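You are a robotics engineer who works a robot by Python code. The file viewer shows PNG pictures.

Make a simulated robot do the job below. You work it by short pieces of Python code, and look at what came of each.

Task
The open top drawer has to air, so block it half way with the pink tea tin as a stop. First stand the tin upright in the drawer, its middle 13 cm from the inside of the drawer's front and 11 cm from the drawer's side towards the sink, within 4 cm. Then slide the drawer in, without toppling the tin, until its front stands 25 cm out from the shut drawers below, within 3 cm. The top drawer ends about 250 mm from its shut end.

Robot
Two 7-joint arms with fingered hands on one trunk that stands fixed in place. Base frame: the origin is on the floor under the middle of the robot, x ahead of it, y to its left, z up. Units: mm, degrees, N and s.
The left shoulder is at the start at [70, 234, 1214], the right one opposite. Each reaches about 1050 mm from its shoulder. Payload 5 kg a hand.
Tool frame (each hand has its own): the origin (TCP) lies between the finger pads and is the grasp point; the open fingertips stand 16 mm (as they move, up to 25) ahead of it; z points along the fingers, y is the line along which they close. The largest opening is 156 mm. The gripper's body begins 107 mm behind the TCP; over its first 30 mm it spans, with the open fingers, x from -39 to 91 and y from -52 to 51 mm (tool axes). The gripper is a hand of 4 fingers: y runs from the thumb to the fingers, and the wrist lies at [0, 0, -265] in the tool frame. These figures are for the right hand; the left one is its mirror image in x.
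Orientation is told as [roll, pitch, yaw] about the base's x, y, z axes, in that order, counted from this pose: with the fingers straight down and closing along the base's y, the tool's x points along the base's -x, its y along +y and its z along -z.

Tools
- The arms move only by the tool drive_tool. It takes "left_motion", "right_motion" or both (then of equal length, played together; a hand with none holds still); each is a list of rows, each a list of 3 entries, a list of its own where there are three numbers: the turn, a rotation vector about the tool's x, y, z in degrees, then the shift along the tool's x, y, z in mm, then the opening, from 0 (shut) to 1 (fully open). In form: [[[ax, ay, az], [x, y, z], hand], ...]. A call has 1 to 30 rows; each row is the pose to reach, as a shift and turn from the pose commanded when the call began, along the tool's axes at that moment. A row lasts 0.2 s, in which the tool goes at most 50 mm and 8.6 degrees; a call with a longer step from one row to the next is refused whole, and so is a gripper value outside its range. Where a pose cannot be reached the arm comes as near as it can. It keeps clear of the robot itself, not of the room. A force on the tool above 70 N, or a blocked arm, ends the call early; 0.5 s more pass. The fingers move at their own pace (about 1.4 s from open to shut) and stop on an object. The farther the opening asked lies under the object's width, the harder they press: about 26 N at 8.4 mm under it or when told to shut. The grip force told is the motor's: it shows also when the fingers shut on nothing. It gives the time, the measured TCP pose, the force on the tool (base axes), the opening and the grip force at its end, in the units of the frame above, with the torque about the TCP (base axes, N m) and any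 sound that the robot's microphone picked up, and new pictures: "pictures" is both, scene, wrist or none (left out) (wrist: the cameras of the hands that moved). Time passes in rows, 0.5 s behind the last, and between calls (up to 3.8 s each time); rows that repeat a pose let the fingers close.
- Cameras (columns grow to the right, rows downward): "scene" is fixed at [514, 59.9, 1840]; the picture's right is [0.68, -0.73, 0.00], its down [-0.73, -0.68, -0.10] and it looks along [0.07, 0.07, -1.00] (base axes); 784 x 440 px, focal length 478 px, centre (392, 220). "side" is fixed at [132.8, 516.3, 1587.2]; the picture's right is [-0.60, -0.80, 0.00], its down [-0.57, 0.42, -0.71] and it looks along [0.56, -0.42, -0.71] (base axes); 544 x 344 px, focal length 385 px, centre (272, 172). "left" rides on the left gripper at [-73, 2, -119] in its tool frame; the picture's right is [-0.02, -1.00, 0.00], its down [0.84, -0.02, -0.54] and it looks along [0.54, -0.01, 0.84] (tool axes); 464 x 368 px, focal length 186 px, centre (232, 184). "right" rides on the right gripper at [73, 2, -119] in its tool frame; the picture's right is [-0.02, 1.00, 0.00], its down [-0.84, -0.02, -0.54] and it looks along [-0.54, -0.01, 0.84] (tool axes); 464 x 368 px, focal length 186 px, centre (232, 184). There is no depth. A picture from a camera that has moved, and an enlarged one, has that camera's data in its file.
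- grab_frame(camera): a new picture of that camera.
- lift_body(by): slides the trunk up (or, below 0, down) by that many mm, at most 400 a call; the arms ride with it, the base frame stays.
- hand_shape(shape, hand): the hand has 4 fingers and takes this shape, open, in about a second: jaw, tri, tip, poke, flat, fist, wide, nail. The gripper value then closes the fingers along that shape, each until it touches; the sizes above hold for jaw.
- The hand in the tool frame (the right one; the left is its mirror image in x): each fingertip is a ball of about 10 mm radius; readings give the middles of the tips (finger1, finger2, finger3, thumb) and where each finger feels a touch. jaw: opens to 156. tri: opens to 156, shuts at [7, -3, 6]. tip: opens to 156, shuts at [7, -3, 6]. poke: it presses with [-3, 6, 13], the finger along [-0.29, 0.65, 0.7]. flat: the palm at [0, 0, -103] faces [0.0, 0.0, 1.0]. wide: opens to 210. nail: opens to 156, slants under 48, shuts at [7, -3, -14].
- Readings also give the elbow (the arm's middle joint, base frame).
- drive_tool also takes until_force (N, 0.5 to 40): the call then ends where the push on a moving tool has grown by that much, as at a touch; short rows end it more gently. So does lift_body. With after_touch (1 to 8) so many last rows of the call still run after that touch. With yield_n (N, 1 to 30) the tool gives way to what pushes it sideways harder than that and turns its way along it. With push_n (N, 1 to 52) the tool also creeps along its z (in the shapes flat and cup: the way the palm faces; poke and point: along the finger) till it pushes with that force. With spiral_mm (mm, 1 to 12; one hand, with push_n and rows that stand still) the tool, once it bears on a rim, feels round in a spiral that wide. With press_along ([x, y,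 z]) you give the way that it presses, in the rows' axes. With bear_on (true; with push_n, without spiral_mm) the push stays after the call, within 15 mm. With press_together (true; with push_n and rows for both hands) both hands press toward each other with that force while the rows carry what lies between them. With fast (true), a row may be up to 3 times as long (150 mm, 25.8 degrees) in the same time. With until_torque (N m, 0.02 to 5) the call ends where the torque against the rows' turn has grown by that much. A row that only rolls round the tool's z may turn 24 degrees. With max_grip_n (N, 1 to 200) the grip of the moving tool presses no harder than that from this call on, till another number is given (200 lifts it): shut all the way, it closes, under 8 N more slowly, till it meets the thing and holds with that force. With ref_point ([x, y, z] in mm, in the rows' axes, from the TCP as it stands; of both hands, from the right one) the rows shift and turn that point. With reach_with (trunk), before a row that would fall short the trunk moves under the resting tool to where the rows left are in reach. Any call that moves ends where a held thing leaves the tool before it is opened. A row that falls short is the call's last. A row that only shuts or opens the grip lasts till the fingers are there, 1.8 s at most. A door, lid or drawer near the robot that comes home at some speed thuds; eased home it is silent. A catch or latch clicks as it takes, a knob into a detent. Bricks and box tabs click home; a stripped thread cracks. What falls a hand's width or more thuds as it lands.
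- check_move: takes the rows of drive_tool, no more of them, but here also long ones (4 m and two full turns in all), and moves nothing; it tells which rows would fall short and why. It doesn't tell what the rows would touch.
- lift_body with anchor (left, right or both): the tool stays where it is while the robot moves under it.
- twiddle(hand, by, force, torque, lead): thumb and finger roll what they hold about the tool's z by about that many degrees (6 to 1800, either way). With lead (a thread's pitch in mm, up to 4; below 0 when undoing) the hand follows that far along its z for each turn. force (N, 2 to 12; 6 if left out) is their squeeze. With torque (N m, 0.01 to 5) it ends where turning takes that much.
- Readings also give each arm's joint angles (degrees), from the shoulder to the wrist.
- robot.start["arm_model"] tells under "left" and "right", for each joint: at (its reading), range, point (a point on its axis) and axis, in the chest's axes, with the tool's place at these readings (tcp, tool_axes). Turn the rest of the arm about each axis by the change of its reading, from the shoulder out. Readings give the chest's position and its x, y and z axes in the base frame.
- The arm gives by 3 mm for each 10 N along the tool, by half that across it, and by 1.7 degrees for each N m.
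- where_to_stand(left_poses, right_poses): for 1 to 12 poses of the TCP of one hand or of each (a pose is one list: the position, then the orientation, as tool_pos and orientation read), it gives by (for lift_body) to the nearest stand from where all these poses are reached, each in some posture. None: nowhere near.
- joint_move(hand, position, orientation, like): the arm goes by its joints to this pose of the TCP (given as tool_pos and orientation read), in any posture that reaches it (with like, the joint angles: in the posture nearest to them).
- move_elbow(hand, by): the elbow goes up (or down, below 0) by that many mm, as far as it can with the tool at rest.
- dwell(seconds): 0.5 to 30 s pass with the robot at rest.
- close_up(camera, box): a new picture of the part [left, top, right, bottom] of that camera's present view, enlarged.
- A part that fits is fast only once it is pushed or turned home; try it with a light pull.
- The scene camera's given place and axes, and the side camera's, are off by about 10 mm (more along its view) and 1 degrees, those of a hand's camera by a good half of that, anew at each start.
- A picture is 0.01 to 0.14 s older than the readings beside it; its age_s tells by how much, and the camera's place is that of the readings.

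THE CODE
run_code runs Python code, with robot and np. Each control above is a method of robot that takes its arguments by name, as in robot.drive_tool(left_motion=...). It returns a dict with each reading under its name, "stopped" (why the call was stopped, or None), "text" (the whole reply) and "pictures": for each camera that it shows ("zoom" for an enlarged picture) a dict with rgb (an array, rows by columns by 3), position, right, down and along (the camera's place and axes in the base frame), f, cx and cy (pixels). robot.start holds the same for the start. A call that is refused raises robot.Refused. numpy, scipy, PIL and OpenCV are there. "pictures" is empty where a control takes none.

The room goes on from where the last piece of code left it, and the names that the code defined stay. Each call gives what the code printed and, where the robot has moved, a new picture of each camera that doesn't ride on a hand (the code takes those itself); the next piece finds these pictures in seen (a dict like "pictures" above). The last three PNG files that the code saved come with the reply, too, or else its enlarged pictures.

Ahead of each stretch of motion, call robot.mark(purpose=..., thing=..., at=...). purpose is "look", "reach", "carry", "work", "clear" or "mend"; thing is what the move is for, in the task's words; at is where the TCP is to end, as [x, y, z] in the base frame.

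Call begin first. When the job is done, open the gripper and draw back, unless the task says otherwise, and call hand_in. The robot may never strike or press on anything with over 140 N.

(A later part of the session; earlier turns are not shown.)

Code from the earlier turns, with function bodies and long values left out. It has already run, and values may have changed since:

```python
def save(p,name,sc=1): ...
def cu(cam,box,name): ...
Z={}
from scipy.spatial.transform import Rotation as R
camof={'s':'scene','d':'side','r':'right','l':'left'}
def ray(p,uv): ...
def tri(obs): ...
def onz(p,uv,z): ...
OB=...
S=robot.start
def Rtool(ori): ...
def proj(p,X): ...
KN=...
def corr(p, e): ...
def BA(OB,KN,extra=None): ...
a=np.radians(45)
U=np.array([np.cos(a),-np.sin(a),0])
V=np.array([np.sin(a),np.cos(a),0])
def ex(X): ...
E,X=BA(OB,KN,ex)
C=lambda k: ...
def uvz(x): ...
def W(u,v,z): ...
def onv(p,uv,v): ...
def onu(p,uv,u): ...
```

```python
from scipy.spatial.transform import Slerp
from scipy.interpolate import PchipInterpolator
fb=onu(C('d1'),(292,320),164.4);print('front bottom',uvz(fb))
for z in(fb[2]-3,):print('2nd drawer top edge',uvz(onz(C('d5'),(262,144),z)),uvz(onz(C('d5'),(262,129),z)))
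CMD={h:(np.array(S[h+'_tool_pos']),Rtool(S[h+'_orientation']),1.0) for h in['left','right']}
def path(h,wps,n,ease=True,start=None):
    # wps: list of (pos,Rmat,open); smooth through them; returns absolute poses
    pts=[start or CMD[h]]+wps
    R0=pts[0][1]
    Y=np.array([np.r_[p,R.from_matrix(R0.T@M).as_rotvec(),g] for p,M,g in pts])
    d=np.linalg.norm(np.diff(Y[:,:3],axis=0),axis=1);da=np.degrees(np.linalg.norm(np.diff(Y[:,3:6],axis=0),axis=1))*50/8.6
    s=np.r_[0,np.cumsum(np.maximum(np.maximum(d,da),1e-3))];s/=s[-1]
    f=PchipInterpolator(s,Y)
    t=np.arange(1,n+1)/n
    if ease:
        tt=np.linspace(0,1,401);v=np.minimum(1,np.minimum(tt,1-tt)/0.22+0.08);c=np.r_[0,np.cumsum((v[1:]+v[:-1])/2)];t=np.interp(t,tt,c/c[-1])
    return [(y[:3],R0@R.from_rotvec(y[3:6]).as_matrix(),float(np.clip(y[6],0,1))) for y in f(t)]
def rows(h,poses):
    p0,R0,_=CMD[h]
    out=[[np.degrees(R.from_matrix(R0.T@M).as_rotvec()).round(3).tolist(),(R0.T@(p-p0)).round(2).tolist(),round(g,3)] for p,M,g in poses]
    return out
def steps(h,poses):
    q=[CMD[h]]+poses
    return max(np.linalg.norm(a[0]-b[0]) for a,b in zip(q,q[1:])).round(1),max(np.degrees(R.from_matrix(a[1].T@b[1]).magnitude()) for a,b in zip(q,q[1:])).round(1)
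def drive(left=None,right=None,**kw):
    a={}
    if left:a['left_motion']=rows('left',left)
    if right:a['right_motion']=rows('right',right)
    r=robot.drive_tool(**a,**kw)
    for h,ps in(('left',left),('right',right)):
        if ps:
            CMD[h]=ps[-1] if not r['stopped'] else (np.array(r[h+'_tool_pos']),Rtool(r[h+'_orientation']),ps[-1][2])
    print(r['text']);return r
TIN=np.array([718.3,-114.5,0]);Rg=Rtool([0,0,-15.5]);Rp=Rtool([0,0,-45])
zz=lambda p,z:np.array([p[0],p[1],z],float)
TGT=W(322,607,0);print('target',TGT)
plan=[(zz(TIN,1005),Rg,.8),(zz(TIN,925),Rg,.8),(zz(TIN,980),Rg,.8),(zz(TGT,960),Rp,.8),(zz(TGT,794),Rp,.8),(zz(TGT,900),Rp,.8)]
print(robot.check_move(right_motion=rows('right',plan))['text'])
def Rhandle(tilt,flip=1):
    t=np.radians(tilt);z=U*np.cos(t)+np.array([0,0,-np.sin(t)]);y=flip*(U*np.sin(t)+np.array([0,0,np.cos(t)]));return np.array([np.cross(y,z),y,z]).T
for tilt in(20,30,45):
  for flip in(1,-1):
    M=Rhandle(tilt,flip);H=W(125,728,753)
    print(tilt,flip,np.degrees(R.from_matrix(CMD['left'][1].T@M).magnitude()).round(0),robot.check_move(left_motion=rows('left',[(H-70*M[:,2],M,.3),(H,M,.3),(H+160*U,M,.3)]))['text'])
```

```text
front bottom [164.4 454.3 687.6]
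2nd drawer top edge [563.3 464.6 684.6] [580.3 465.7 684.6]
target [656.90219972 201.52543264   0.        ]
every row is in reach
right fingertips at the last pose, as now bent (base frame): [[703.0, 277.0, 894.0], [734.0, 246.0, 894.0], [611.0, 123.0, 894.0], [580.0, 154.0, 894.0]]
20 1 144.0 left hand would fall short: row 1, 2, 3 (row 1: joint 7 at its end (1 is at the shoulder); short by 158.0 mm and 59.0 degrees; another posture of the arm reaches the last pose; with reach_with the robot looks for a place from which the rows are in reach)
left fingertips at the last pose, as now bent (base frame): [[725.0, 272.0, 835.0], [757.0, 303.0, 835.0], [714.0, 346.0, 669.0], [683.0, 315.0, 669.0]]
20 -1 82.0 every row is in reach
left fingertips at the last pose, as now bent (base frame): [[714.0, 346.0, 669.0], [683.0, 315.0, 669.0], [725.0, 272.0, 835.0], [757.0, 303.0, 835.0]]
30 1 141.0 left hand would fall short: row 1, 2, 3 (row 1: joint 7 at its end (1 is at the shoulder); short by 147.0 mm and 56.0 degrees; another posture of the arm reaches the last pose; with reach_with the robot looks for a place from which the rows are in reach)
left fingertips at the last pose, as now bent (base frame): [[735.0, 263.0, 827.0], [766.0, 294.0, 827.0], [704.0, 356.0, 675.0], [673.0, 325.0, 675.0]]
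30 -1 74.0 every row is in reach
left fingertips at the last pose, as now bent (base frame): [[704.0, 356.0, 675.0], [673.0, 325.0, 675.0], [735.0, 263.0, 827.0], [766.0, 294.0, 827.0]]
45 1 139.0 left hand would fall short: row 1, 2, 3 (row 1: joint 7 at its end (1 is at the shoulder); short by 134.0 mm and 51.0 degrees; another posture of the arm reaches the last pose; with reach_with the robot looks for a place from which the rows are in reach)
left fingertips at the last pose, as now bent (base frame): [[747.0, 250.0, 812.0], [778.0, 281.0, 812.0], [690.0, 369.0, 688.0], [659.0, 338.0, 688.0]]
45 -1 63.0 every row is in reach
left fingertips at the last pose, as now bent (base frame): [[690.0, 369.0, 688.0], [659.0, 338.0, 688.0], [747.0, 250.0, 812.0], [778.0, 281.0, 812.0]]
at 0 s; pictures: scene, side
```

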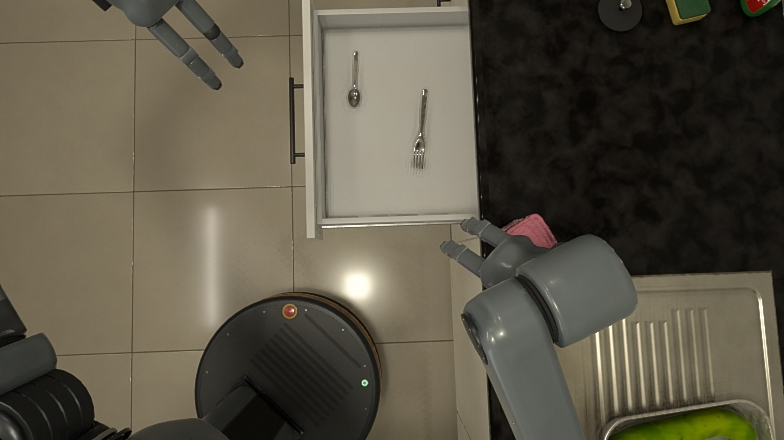

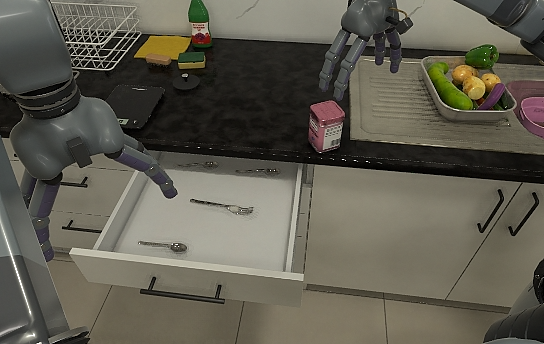

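```python
robot.mark(purpose='reach',thing='pink tea tin',at=[718.3,-114.5,925])
ps=path('right',[(np.array([695,-109,1075.]),Rtool([0,0,-12]),.85),(zz(TIN,1005),Rg,.78)],8)
print(steps('right',ps))
r=drive(right=ps,pictures='wrist')
Z['r5']=r['pictures']['right']
save(Z['r5'],'r5.png',2)
Z['r6']=cu('right',[150,100,290,240],'r6.png')
for n in['tin_a','tin_b','tin_c','tin_d']:print(n,proj(C('r6'),X[n]).round(0))
```

```text
(np.float64(28.6), np.float64(3.4))
t: 2.1
left_tool_pos: [554.2, 490.7, 1162.9]
left_orientation: [0.1, 0.0, 0.1]
left_force: [0.5, -0.8, 0.1]
left_ft_torque: [-0.03, -0.01, -0.01]
left_finger_gap: 156.1
left_gripper_force: 0.0
left_shape: jaw
left_fingertips: [[-22.2, 87.7, 5.9], [21.5, 88.2, 6.4], [21.7, -88.3, 6.1], [-21.8, -88.5, 6.8]]
left_joint angles: [102.8, 76.5, -77.1, 82.5, -90.3, 115.6, -83.7]
left_elbow: [178.1, 566.0, 1244.5]
right_tool_pos: [718.6, -115.5, 1004.8]
right_orientation: [0.2, -0.1, -15.4]
right_force: [-0.5, -0.5, 0.6]
right_ft_torque: [-0.01, 0.0, 0.0]
right_finger_gap: 119.1
right_gripper_force: 0.0
right_shape: jaw
right_fingertips: [[21.1, 67.5, 7.1], [-22.0, 67.9, 7.2], [-22.1, -68.0, 7.1], [21.9, -69.8, 6.7]]
right_joint angles: [90.6, 31.9, -83.7, 84.9, 90.0, -96.4, -21.6]
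right_elbow: [384.7, -389.9, 1221.7]
right joints allow a turn about the tool's z of: [190.0, -150.0]
trunk travel left (down, up): [-600.0, 340.0]
chest position: [0.4, 0.1, 1213.1]
chest axes: [[1.0, 0.0, -0.0001], [0.0, 1.0, -0.0001], [0.0001, 0.0001, 1.0]]
r6.png (368, 464, 3) {'f': 489.8, 'cx': 263.5, 'cy': 220.8}
tin_a [336. 221.]
tin_b [152. 221.]
tin_c [125.  44.]
tin_d [345.  33.]
at 2 s; pictures: scene, side, r5.png, r6.png
```

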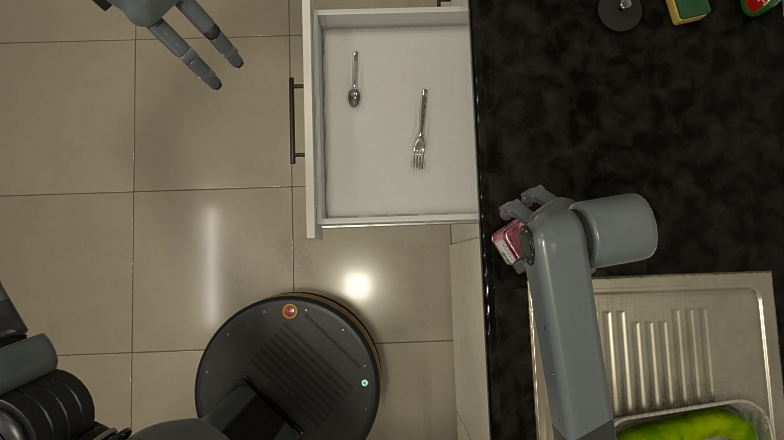

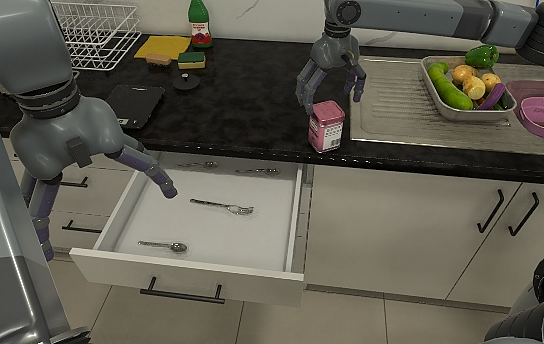

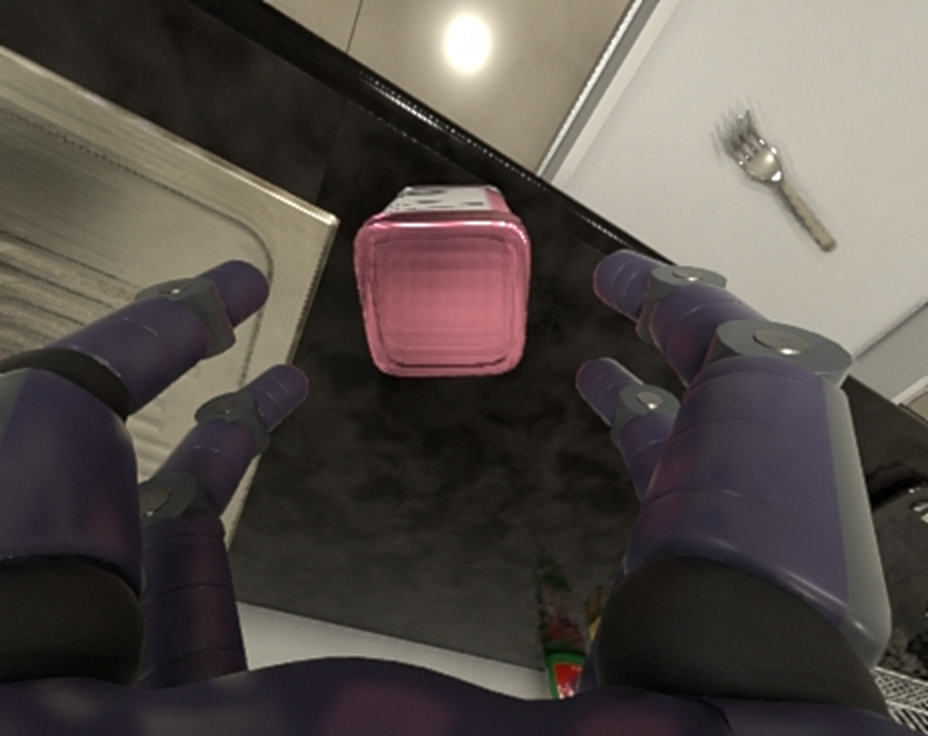

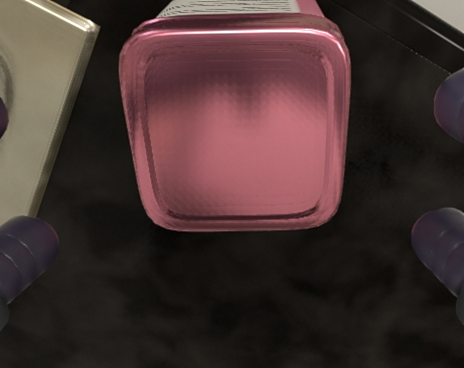

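```python
p0,R0,_=CMD['right']
for nm,qs in dict(near=[(160,33),(310,27)],far=[(180,230),(300,230)],left=[(121,75),(140,195)],right=[(351,70),(343,190)]).items():
    print(nm,[(R0.T@(onz(C('r6'),q,965)-p0)).round(1) for q in qs])
```

```text
near [array([ 35.1, -22.6,  40. ]), array([35.6, 23.4, 40. ])]
far [array([-37.8, -25.2,  40. ]), array([-39. ,  21.3,  40. ])]
left [array([ 22.6, -36.9,  40. ]), array([-21.8, -38.1,  40. ])]
right [array([22.2, 36.7, 40. ]), array([-21.7,  36.9,  40. ])]
at 2 s; pictures: none, as the robot has not moved
```

```python
G=zz(p0+R0@np.array([-1.5,0,0]),925)
ps=path('right',[(G,Rg,.68)],5)
ps+=[(G,Rg,.38)]
print(steps('right',ps))
r=drive(right=ps,pictures='wrist',max_grip_n=20)
save(r['pictures']['right'],'r7.png',2)
```

```text
(np.float64(19.7), np.float64(0.0))
t: 5.9
left_tool_pos: [554.2, 490.3, 1163.0]
left_orientation: [0.1, 0.0, 0.1]
left_force: [-0.1, 0.2, 0.5]
left_ft_torque: [0.01, -0.02, -0.01]
left_finger_gap: 156.1
left_gripper_force: 0.1
left_shape: jaw
left_fingertips: [[-22.2, 87.7, 5.9], [21.5, 88.2, 6.4], [21.7, -88.3, 6.1], [-21.8, -88.5, 6.8]]
left_joint angles: [102.2, 77.0, -77.3, 83.2, -90.1, 114.7, -83.5]
left_elbow: [175.2, 568.7, 1251.0]
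right_tool_pos: [718.4, -115.4, 926.4]
right_orientation: [0.2, -0.1, -15.4]
right_force: [0.8, 0.4, -0.7]
right_ft_torque: [-0.02, 0.03, 0.03]
right_finger_gap: 65.3
right_gripper_force: 18.3
right_shape: jaw
right_fingertips: [[22.9, 41.6, 6.1], [-21.3, 42.1, 6.2], [-22.2, -42.2, 6.4], [22.6, -41.4, 5.7]]
right_touch: [[21.4, 35.4, 5.9], [-21.2, 35.4, 5.8], [-21.5, -36.1, 6.1], [21.0, -35.4, 5.9]]
right_joint angles: [83.9, 32.2, -85.9, 85.3, 84.8, -90.2, -21.8]
right_elbow: [381.8, -393.3, 1189.5]
right joints allow a turn about the tool's z of: [190.0, -150.0]
trunk travel left (down, up): [-600.0, 340.0]
chest position: [0.5, -0.6, 1221.9]
chest axes: [[1.0, 0.0, -0.0004], [0.0, 1.0, -0.0001], [0.0004, 0.0001, 1.0]]
at 6 s; pictures: scene, side, r7.png
```

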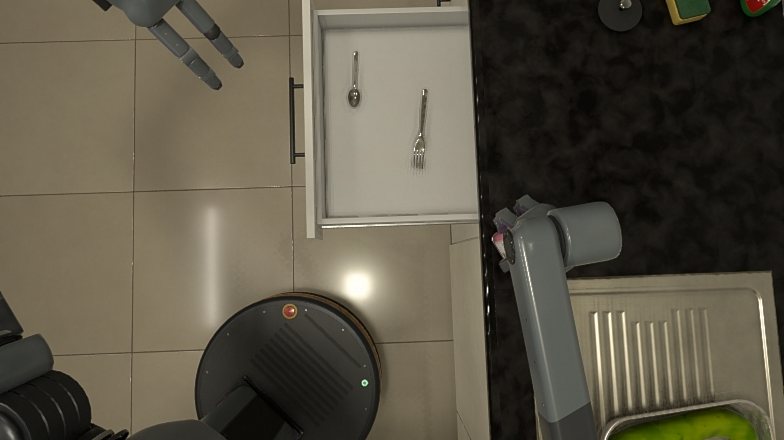

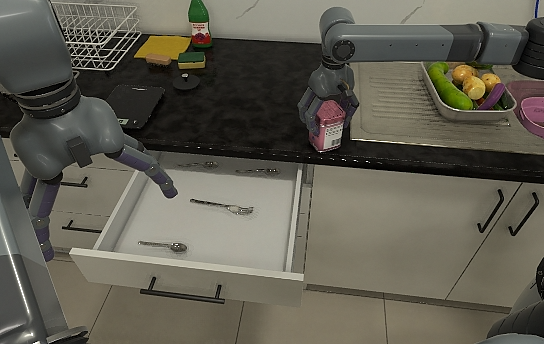

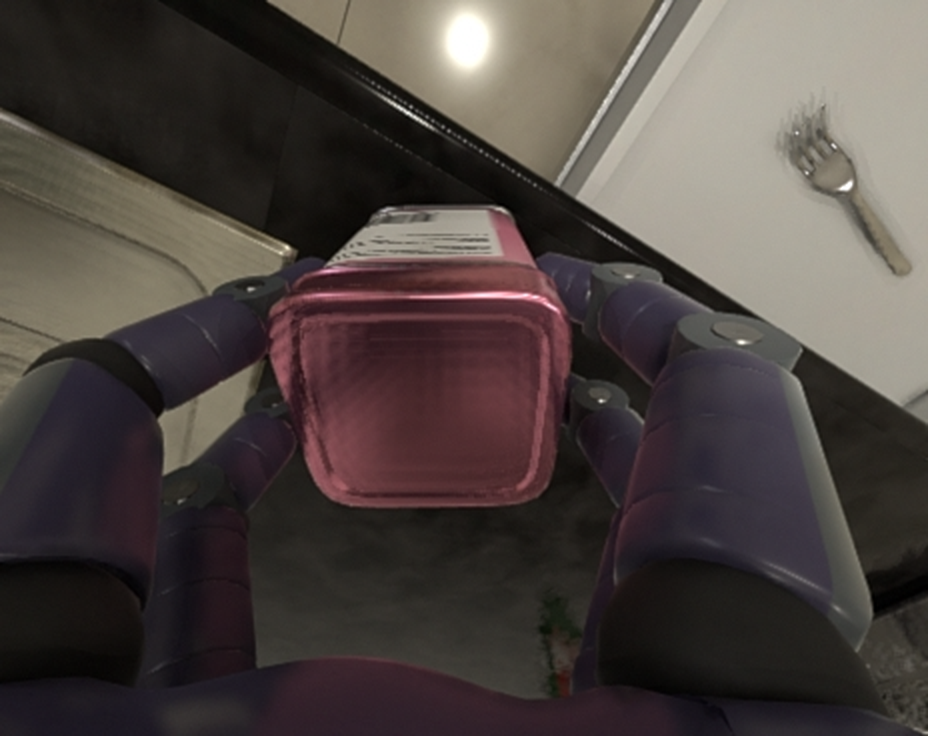

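```python
TGT=W(323,607,0)
robot.mark(purpose='carry',thing='pink tea tin',at=zz(TGT,795).round(1).tolist())
lerp=lambda f,z:zz(G*(1-f)+TGT*f,z)
ps=path('right',[(lerp(0.02,958),Rg,.38),(lerp(.2,978),Rtool([0,0,-21]),.38),(lerp(.6,968),Rtool([0,0,-35]),.38),(lerp(.94,910),Rtool([0,0,-44]),.38),(lerp(1,855),Rp,.38),(lerp(1,810),Rp,.38)],18)
print(steps('right',ps));print([tuple(uvz(p[0]).round(0).astype(int).tolist()) for p in ps])
r=drive(right=ps,pictures='wrist')
Z['r8']=r['pictures']['right'];save(Z['r8'],'r8.png',2)
```

```text
(np.float64(33.9), np.float64(3.6))
[(590, 428, 933), (588, 429, 948), (581, 434, 962), (558, 449, 974), (531, 468, 978), (505, 485, 977), (479, 502, 975), (453, 520, 972), (429, 536, 968), (403, 553, 960), (377, 571, 946), (355, 586, 929), (339, 596, 909), (328, 604, 882), (323, 607, 852), (323, 607, 831), (323, 607, 816), (323, 607, 810)]
t: 9.9
left_tool_pos: [554.2, 490.5, 1163.0]
left_orientation: [0.1, 0.0, 0.1]
left_force: [-1.3, 0.2, -0.6]
left_ft_torque: [0.01, 0.0, 0.01]
left_finger_gap: 156.1
left_gripper_force: 0.1
left_shape: jaw
left_fingertips: [[-22.2, 87.7, 5.9], [21.5, 88.2, 6.4], [21.7, -88.3, 6.1], [-21.8, -88.5, 6.8]]
left_joint angles: [102.7, 77.0, -77.8, 83.1, -90.0, 114.7, -83.6]
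left_elbow: [175.2, 568.7, 1251.0]
right_tool_pos: [657.2, 201.5, 810.6]
right_orientation: [0.0, 0.0, -45.0]
right_force: [0.2, -0.6, -0.8]
right_ft_torque: [-0.01, -0.03, -0.02]
right_finger_gap: 65.4
right_gripper_force: 17.4
right_shape: jaw
right_fingertips: [[22.9, 41.6, 6.1], [-21.3, 42.1, 6.2], [-22.2, -42.2, 6.4], [22.6, -41.4, 5.7]]
right_touch: [[21.6, 35.0, 5.9], [-21.2, 35.0, 5.9], [-21.2, -36.2, 6.0], [20.4, -36.6, 5.6]]
right_joint angles: [76.3, -9.0, -92.4, 56.9, 78.7, -82.2, 21.9]
right_elbow: [400.4, -145.6, 1140.6]
right joints allow a turn about the tool's z of: [150.0, -190.0]
trunk travel left (down, up): [-607.0, 333.0]
chest position: [0.3, -0.4, 1220.0]
chest axes: [[1.0, 0.0, -0.0003], [0.0, 1.0, -0.0003], [0.0003, 0.0003, 1.0]]
at 10 s; pictures: scene, side, r8.png
```

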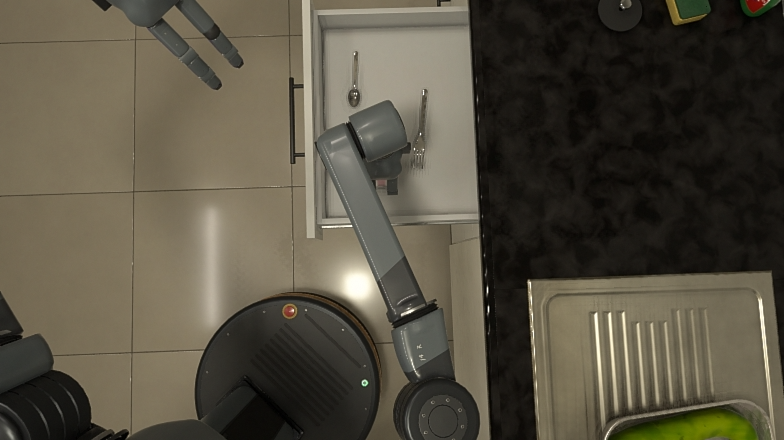

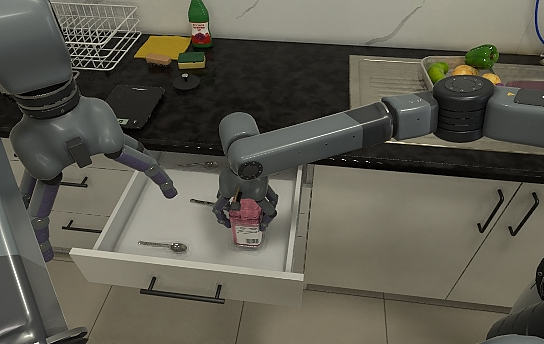

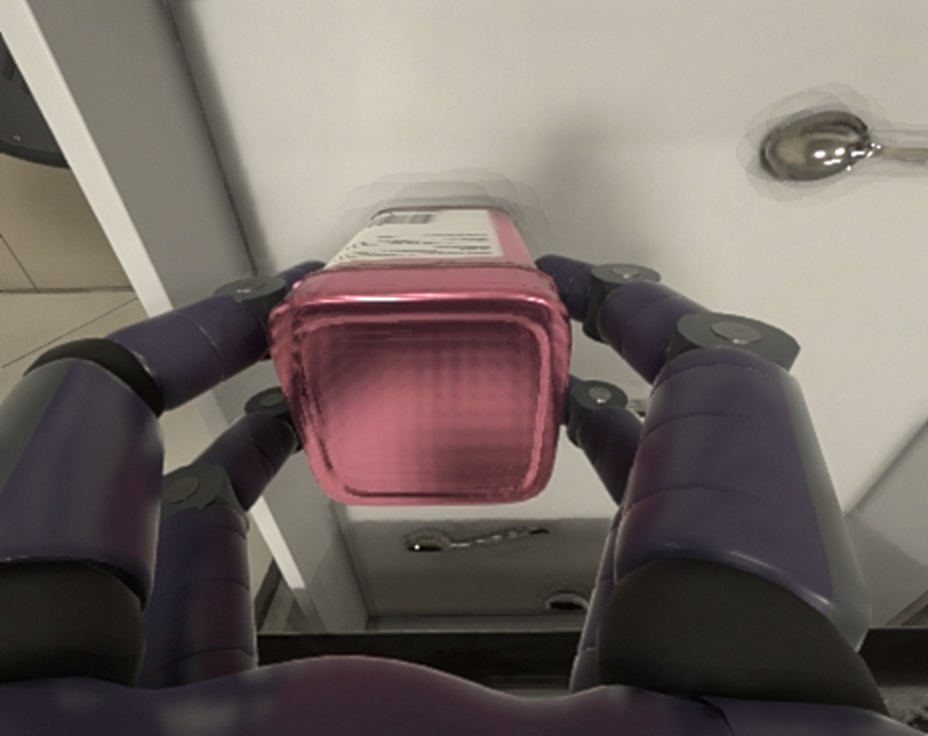

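```python
print('wall floor line',[uvz(onz(C('r8'),np.array(q)/2,719)) for q in[(178,20),(250,255)]])
print('wall top inner',[uvz(onz(C('r8'),np.array(q)/2,785)) for q in[(30,5),(170,300)]])
print('spoon',uvz(onz(C('r8'),(408,73),727)))
ps=[(zz(TGT,z),Rp,.38) for z in np.arange(806,780,-3.5)]
r=drive(right=ps,until_force=3.5,pictures='wrist')
save(r['pictures']['right'],'r9.png',2)
```

```text
wall floor line [array([214.3, 500.7, 719. ]), array([312.6, 497.5, 719. ])]
wall top inner [array([223. , 497.4, 785. ]), array([312.2, 496.4, 785. ])]
spoon [267.8 784.2 727. ]
t: 11.7
left_tool_pos: [554.0, 490.7, 1162.7]
left_orientation: [0.1, 0.0, 0.1]
left_force: [0.0, 1.1, 0.6]
left_ft_torque: [0.0, -0.01, -0.06]
left_finger_gap: 156.1
left_gripper_force: 0.2
left_shape: jaw
left_fingertips: [[-22.2, 87.7, 5.9], [21.5, 88.2, 6.4], [21.7, -88.3, 6.1], [-21.8, -88.5, 6.8]]
left_joint angles: [102.4, 77.3, -78.0, 83.4, -90.0, 114.3, -83.5]
left_elbow: [171.5, 570.9, 1256.4]
right_tool_pos: [658.6, 199.9, 794.7]
right_orientation: [0.2, 0.1, -44.8]
right_force: [-0.5, 0.5, -2.1]
right_ft_torque: [0.02, -0.08, 0.0]
right_finger_gap: 65.4
right_gripper_force: 18.1
right_shape: jaw
right_fingertips: [[22.9, 41.6, 6.1], [-21.3, 42.1, 6.2], [-22.2, -42.2, 6.4], [22.6, -41.4, 5.7]]
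right_touch: [[20.5, 35.3, 6.3], [-20.9, 34.5, 5.3], [-20.9, -36.2, 6.2], [20.4, -35.6, 6.0]]
right_joint angles: [74.9, -9.9, -93.5, 54.8, 78.2, -80.6, 21.1]
right_elbow: [396.4, -137.4, 1134.9]
right joints allow a turn about the tool's z of: [150.0, -190.0]
trunk travel left (down, up): [-610.0, 330.0]
chest position: [1.3, 0.2, 1224.9]
chest axes: [[1.0, 0.0, -0.0002], [0.0, 1.0, -0.0004], [0.0002, 0.0004, 1.0]]
stopped in row 7 (right hand): the force on the tool changed by as much as was asked; the commanded pose now lies on the row's line, as far along as the tool got
at 12 s; pictures: scene, side, r9.png
```

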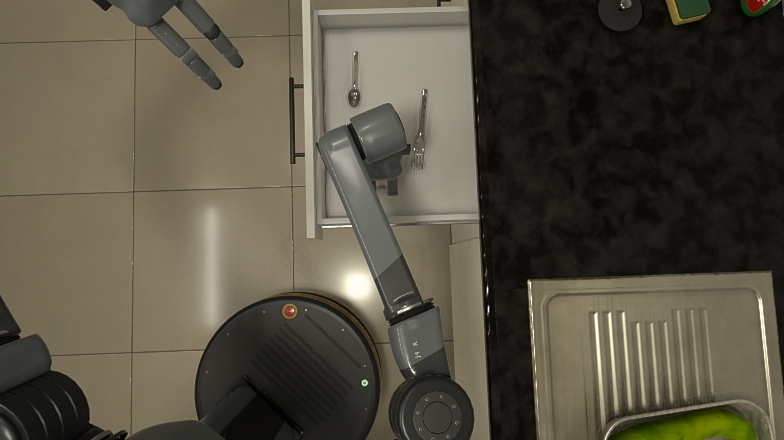

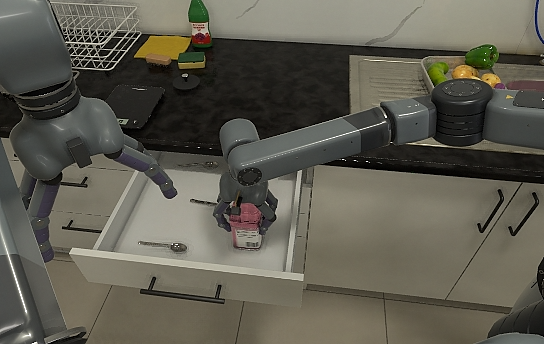

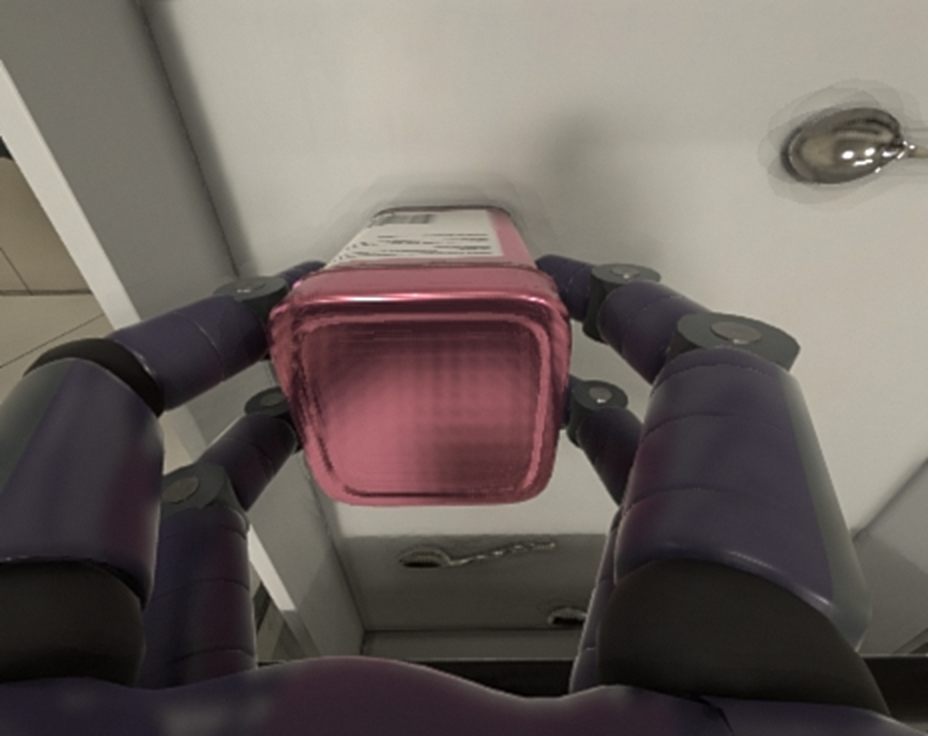

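```python
CMD['right']=(zz(TGT,794.7),Rp,.38)
PARK=W(400,330,1000)
robot.mark(purpose='clear',thing='pink tea tin',at=PARK.round(1).tolist())
a0=(zz(TGT,793.7),Rp,.38);a1=(zz(TGT,793.7),Rp,.68)
ps=[a0,a1]+path('right',[(zz(TGT,835),Rp,.68),(zz(TGT,880),Rp,.68),(W(340,545,955),Rtool([0,0,-42]),.68),(PARK,Rtool([0,0,-30]),.68)],14,start=a1)
print(steps('right',ps));print([tuple(uvz(p[0]).round(0).astype(int).tolist()) for p in ps])
r=drive(right=ps,pictures='wrist')
Z['r10']=r['pictures']['right'];save(Z['r10'],'r10.png',2)
Z['s7']=cu('scene',[270,100,500,250],'s7.png')
```

```text
(np.float64(40.1), np.float64(2.1))
[(323, 607, 794), (323, 607, 794), (323, 607, 802), (323, 607, 823), (323, 607, 856), (323, 606, 890), (329, 586, 923), (337, 557, 948), (344, 529, 962), (352, 500, 973), (361, 468, 983), (371, 434, 990), (381, 398, 996), (391, 363, 999), (397, 340, 1000), (400, 330, 1000)]
t: 20.3
left_tool_pos: [554.1, 490.6, 1162.8]
left_orientation: [0.1, 0.0, 0.1]
left_force: [0.4, -0.7, -0.3]
left_ft_torque: [-0.03, 0.01, 0.02]
left_finger_gap: 156.1
left_gripper_force: 0.0
left_shape: jaw
left_fingertips: [[-22.2, 87.7, 5.9], [21.5, 88.2, 6.4], [21.7, -88.3, 6.1], [-21.8, -88.5, 6.8]]
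left_joint angles: [99.7, 77.4, -75.3, 83.8, -90.5, 114.2, -83.4]
left_elbow: [175.0, 571.1, 1255.3]
right_tool_pos: [516.4, -49.7, 999.2]
right_orientation: [0.1, -0.2, -30.1]
right_force: [0.5, -0.6, 0.7]
right_ft_torque: [0.01, 0.02, -0.01]
right_finger_gap: 101.8
right_gripper_force: 0.0
right_shape: jaw
right_fingertips: [[21.7, 62.9, 7.0], [-21.9, 63.0, 6.3], [-22.4, -61.6, 6.2], [21.6, -62.8, 6.1]]
right_joint angles: [82.9, 42.4, -78.2, 123.9, 89.3, -98.7, 20.9]
right_elbow: [348.2, -446.0, 1198.3]
right joints allow a turn about the tool's z of: [150.0, -190.0]
trunk travel left (down, up): [-610.0, 330.0]
chest position: [0.4, 0.3, 1228.7]
chest axes: [[1.0, 0.0, -0.0003], [0.0, 1.0, -0.0004], [0.0003, 0.0004, 1.0]]
s7.png (440, 784, 3) {'f': 1400.8, 'cx': 412.5, 'cy': 352.0}
at 20 s; pictures: scene, side, r10.png, s7.png
```

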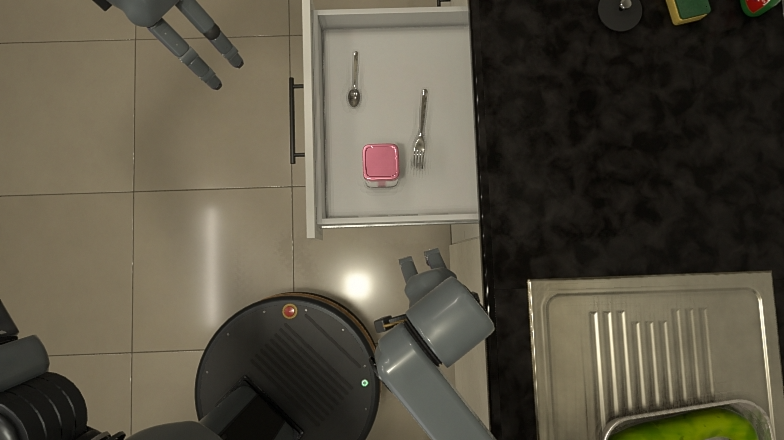

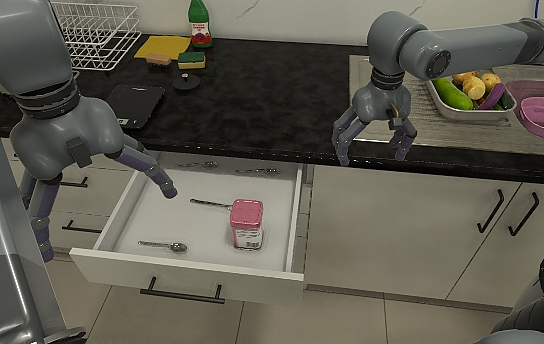

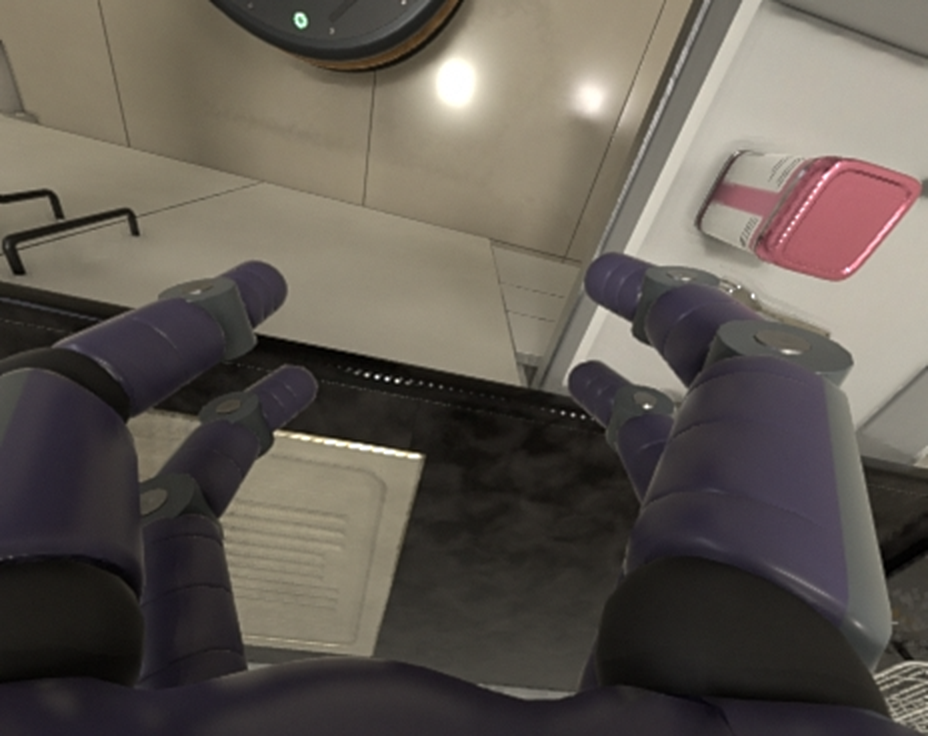

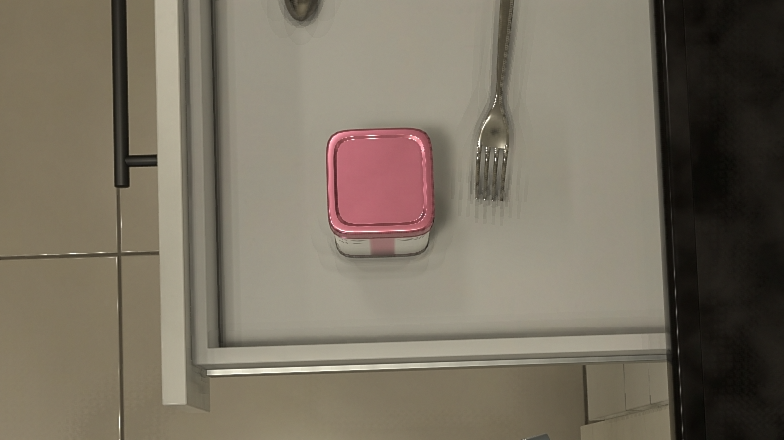

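```python
print('tin',uvz(onz(C('s7'),(380,179),834)),'corner',uvz(onz(C('s7'),(207,349),785)))
Z['r11']=cu('right',[225,105,305,205],'r11.png')
Z['s8']=cu('scene',[430,205,510,260],'s8.png')
def tric(obs):
    A=np.zeros((3,3));b=np.zeros(3);rs=[ray(C(k),uv) for k,uv in obs]
    for o,d in rs:
        M=np.eye(3)-np.outer(d,d);A+=M;b+=M@o
    x=np.linalg.solve(A,b);return uvz(x),[round(float(np.linalg.norm(np.cross(x-o,d))),1) for o,d in rs]
print(tric([('r10',(245,119.5)),('r4',(224,156)),('d6',(84,253)),('s7',(581,426))]))
print(tric([('r10',(131.5,91)),('l2',(215,141)),('d6',(356,286)),('s5',(349,386))]))
print(tric([('r10',(67.5,117)),('d6',(420,142)),('l2',(456,228))]))
```

```text
tin [325.5 609.6 834. ] corner [192.8 495.6 785. ]
r11.png (368, 464, 3) {'f': 685.8, 'cx': 110.6, 'cy': 290.7}
s8.png (440, 784, 3) {'f': 3820.2, 'cx': -232.0, 'cy': 120.0}
(array([570.1, 453.1,  84.7]), [1.6, 9.5, 3.2, 4.7])
(array([ 569.5, -140.1,   74.6]), [2.3, 1.7, 1.6, 1.6])
(array([564.6, -90.7, 582.6]), [2.4, 0.7, 1.8])
at 20 s; pictures: r11.png, s8.png
```

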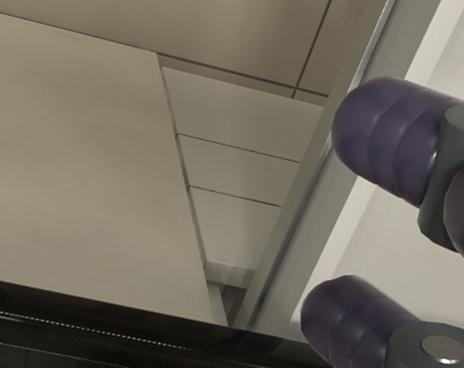

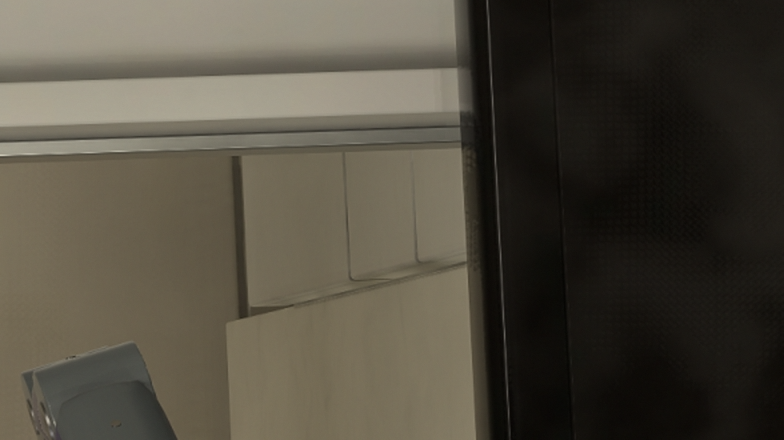

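```python
print('top corner of 2nd',tric([('r11',(205,262)),('d5',(275,145))]))
print('seam 2/3',tric([('r11',(188,186)),('d5',(266,245)),('s8',(417,261))]))
print('seam 3/4',tric([('r11',(176,134)),('d5',(257,333)),('s8',(350,278))]))
print('bottom',tric([('r11',(161,67)),('s8',(248,307))]))
H=W(125,728,753);M=Rhandle(25,-1);PRE=H-75*M[:,2]
ps=path('left',[(W(30,735,960),CMD['left'][1]@R.from_rotvec(.62*R.from_matrix(CMD['left'][1].T@M).as_rotvec()).as_matrix(),.55),(W(30,729,825),M,.33),(PRE,M,.3)],16)
print(steps('left',ps));print([tuple(uvz(p[0]).round(0).astype(int).tolist()) for p in ps])
print(robot.check_move(left_motion=rows('left',ps+[(H,M,.3),(H+75*U,M,.3),(H+150*U,M,.3)]))['text'])
```

```text
top corner of 2nd (array([573.2, 454. , 674.3]), [0.2, 0.2])
seam 2/3 (array([568.7, 453.3, 546.8]), [1.7, 0.7, 1.3])
seam 3/4 (array([569.9, 453.9, 410.8]), [2.2, 1.3, 1.6])
bottom (array([567.6, 451.6, 161.6]), [1.8, 1.8])
(np.float64(30.7), np.float64(8.7))
[(44, 739, 1157), (42, 739, 1144), (40, 738, 1122), (38, 738, 1095), (36, 738, 1068), (34, 737, 1040), (32, 736, 1011), (31, 736, 983), (30, 735, 954), (29, 734, 924), (29, 732, 894), (29, 731, 864), (30, 729, 833), (37, 728, 808), (51, 728, 792), (57, 728, 785)]
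every row is in reach
left fingertips at the last pose, as now bent (base frame): [[701.0, 358.0, 672.0], [670.0, 327.0, 672.0], [723.0, 274.0, 831.0], [754.0, 305.0, 831.0]]
at 20 s; pictures: scene, side
```

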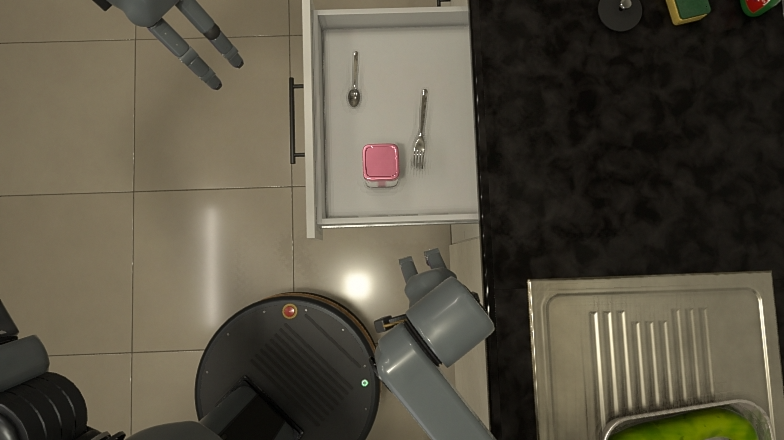

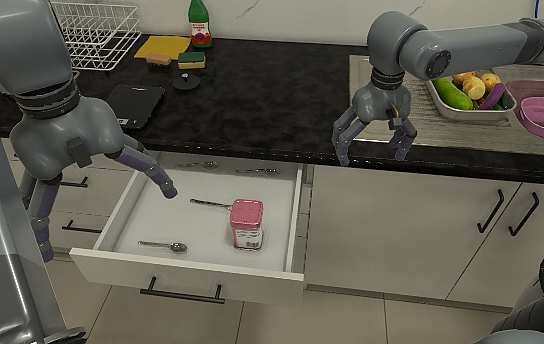

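```python
RL=CMD['left'][1];rv=R.from_matrix(RL.T@M).as_rotvec()
fr=lambda f:RL@R.from_rotvec(f*rv).as_matrix()
ps=path('left',[(W(30,735,975),fr(.5),.6),(W(32,729,830),fr(.92),.35),(PRE,M,.3)],16)
print(steps('left',ps))
robot.mark(purpose='reach',thing='top drawer handle',at=H.round(1).tolist())
r=drive(left=ps,pictures='wrist')
Z['l3']=r['pictures']['left'];save(Z['l3'],'l3.png',2)
print([ (proj(C('l3'),X[n])*2).round(0) for n in['h_near','h_far']],(proj(C('l3'),H)*2).round(0))
```

```text
(np.float64(30.3), np.float64(6.6))
t: 24.7
left_tool_pos: [555.4, 473.7, 785.2]
left_orientation: [-64.8, 0.1, 44.7]
left_force: [0.4, 0.0, -0.1]
left_ft_torque: [0.01, 0.01, -0.02]
left_finger_gap: 46.6
left_gripper_force: 0.0
left_shape: jaw
left_fingertips: [[-21.3, 32.3, 6.6], [21.4, 32.3, 6.7], [21.2, -33.2, 6.8], [-22.3, -33.6, 6.1]]
left_joint angles: [73.4, 90.4, -127.2, 90.3, 22.0, 44.0, -142.8]
left_elbow: [86.4, 587.5, 1203.6]
right_tool_pos: [516.0, -49.9, 999.4]
right_orientation: [0.1, -0.2, -30.1]
right_force: [0.1, -1.0, -0.3]
right_ft_torque: [0.03, 0.0, 0.0]
right_finger_gap: 101.8
right_gripper_force: 0.1
right_shape: jaw
right_fingertips: [[21.7, 62.9, 7.0], [-21.9, 63.0, 6.3], [-22.4, -61.6, 6.2], [21.6, -62.8, 6.1]]
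right_joint angles: [83.0, 42.4, -78.2, 123.9, 89.4, -98.7, 20.9]
right_elbow: [348.2, -446.0, 1198.3]
left joints allow a turn about the tool's z of: [20.0, -310.0]
trunk travel left (down, up): [-615.0, 325.0]
chest position: [0.2, -0.6, 1229.0]
chest axes: [[1.0, 0.0, -0.0002], [0.0, 1.0, -0.0002], [0.0002, 0.0002, 1.0]]
[array([450., 425.]), array([454.,  44.])] [451. 286.]
at 25 s; pictures: scene, side, l3.png
```

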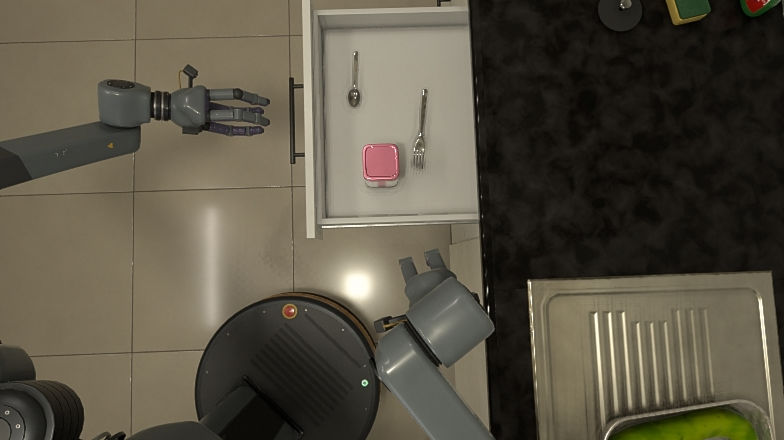

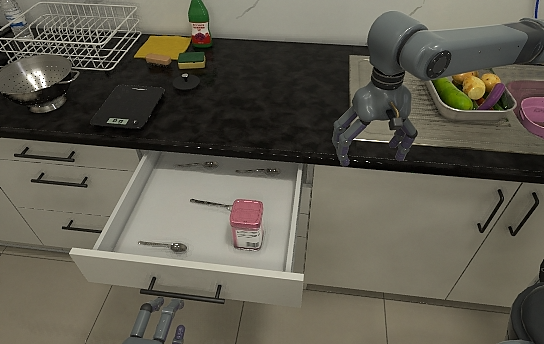

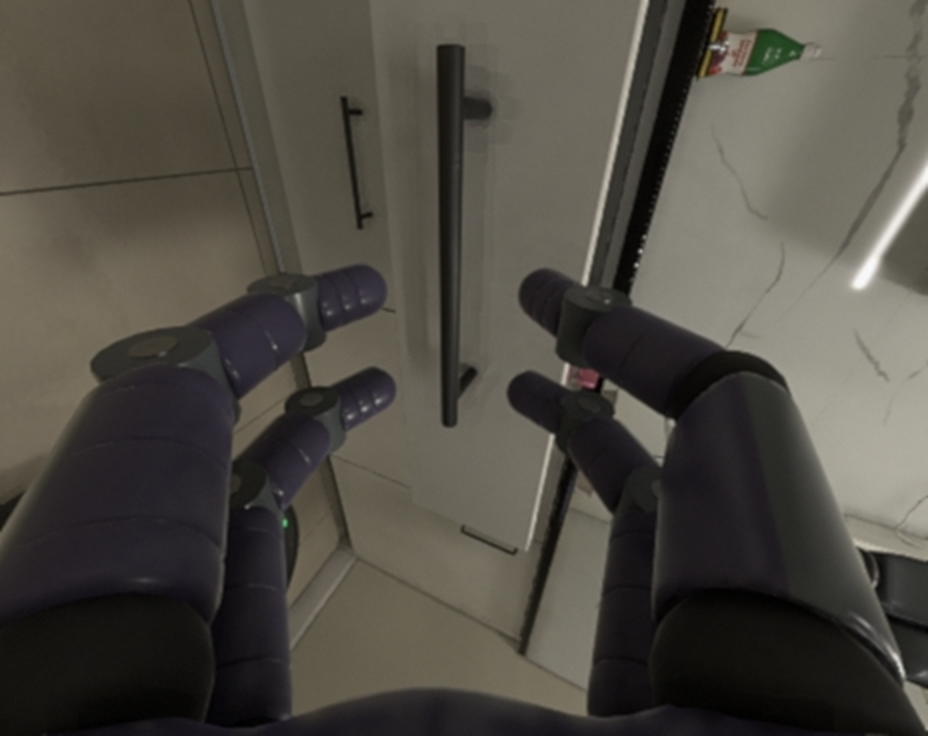

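```python
print(tric([('l3',(451/2,45/2)),('s2',(59,201)),('d2',(272,262))]),tric([('l3',(450/2,426/2)),('s2',(63,423)),('d2',(515,291))]))
HG=H-5*M[:,2]
ps=path('left',[(HG,M,.24)],5)+[(HG,M,0.0)]
print(steps('left',ps))
r=drive(left=ps,pictures='wrist',max_grip_n=20)
save(r['pictures']['left'],'l4.png',2)
```

```text
(array([125.2, 828.3, 751.7]), [0.8, 0.4, 0.6]) (array([125.1, 626.7, 753.1]), [0.7, 1.0, 0.2])
(np.float64(17.2), np.float64(0.0))
t: 27.7
left_tool_pos: [600.7, 427.2, 756.3]
left_orientation: [-65.1, 0.1, 45.0]
left_force: [0.9, -0.4, -0.6]
left_ft_torque: [0.02, -0.04, 0.0]
left_finger_gap: 7.2
left_gripper_force: 20.0
left_shape: jaw
left_fingertips: [[-22.4, 16.0, 6.5], [22.9, 16.6, 4.7], [21.9, -10.3, 6.3], [-22.2, -10.1, 6.0]]
left_touch: [[-22.8, 8.9, 4.7], [22.4, 9.1, 4.7], [22.1, -2.7, 5.5], [-22.8, -3.3, 4.8]]
left_joint angles: [70.4, 81.6, -125.7, 88.9, 31.8, 39.5, -148.8]
left_elbow: [139.3, 578.5, 1184.0]
right_tool_pos: [516.1, -50.0, 999.3]
right_orientation: [0.1, -0.2, -30.1]
right_force: [0.3, -0.2, 0.4]
right_ft_torque: [-0.02, 0.01, 0.01]
right_finger_gap: 101.8
right_gripper_force: 0.0
right_shape: jaw
right_fingertips: [[21.7, 62.9, 7.0], [-21.9, 63.0, 6.3], [-22.4, -61.6, 6.2], [21.6, -62.8, 6.1]]
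right_joint angles: [83.0, 42.4, -78.2, 123.9, 89.4, -98.7, 20.9]
right_elbow: [348.2, -446.0, 1198.3]
left joints allow a turn about the tool's z of: [20.0, -320.0]
trunk travel left (down, up): [-615.0, 325.0]
chest position: [0.3, -0.6, 1229.0]
chest axes: [[1.0, -0.0001, -0.0002], [0.0001, 1.0, -0.0002], [0.0002, 0.0002, 1.0]]
at 28 s; pictures: scene, side, l4.png
```

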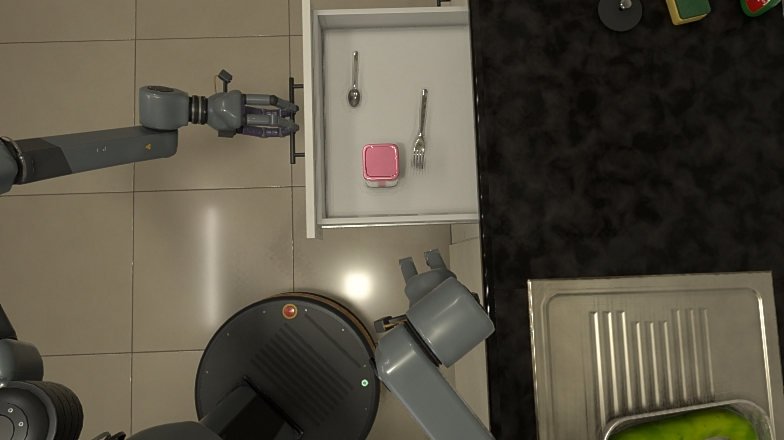

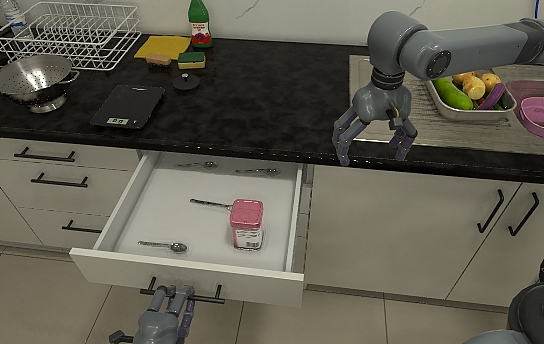

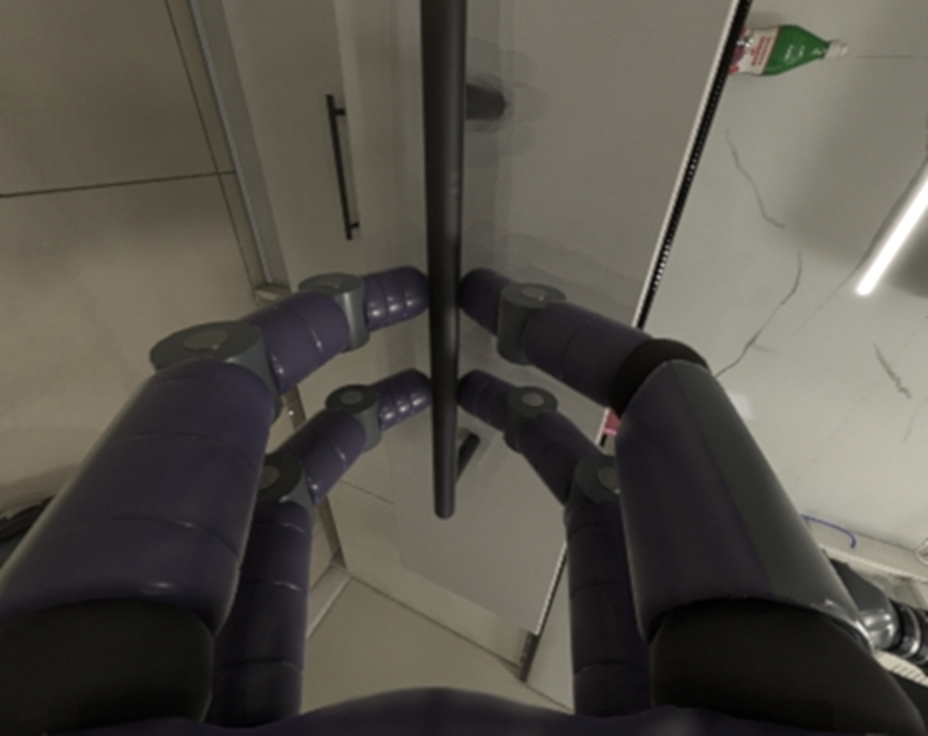

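```python
obs=[('r10',(20/2,286/2)),('r10',(500/2,383/2)),('d5',(290,56)),('s8',(464,200)),('r11',(200,322)),('r5',(267/2,0)),('r8',(300/2,632/2))]
for k,q in obs:
    print(k,[uvz(onz(C(k),q,z))[0] for z in(810,820,830,850)])
```

```text
r10 [np.float64(535.3), np.float64(528.6), np.float64(522.0), np.float64(508.8)]
r10 [np.float64(537.6), np.float64(530.9), np.float64(524.2), np.float64(510.8)]
d5 [np.float64(539.7), np.float64(529.2), np.float64(518.8), np.float64(497.8)]
s8 [np.float64(530.6), np.float64(528.5), np.float64(526.5), np.float64(522.4)]
r11 [np.float64(537.0), np.float64(530.3), np.float64(523.7), np.float64(510.3)]
r5 [np.float64(524.5), np.float64(524.5), np.float64(524.5), np.float64(524.6)]
r8 [np.float64(551.3), np.float64(526.7), np.float64(502.0), np.float64(452.7)]
at 28 s; pictures: none, as the robot has not moved
```

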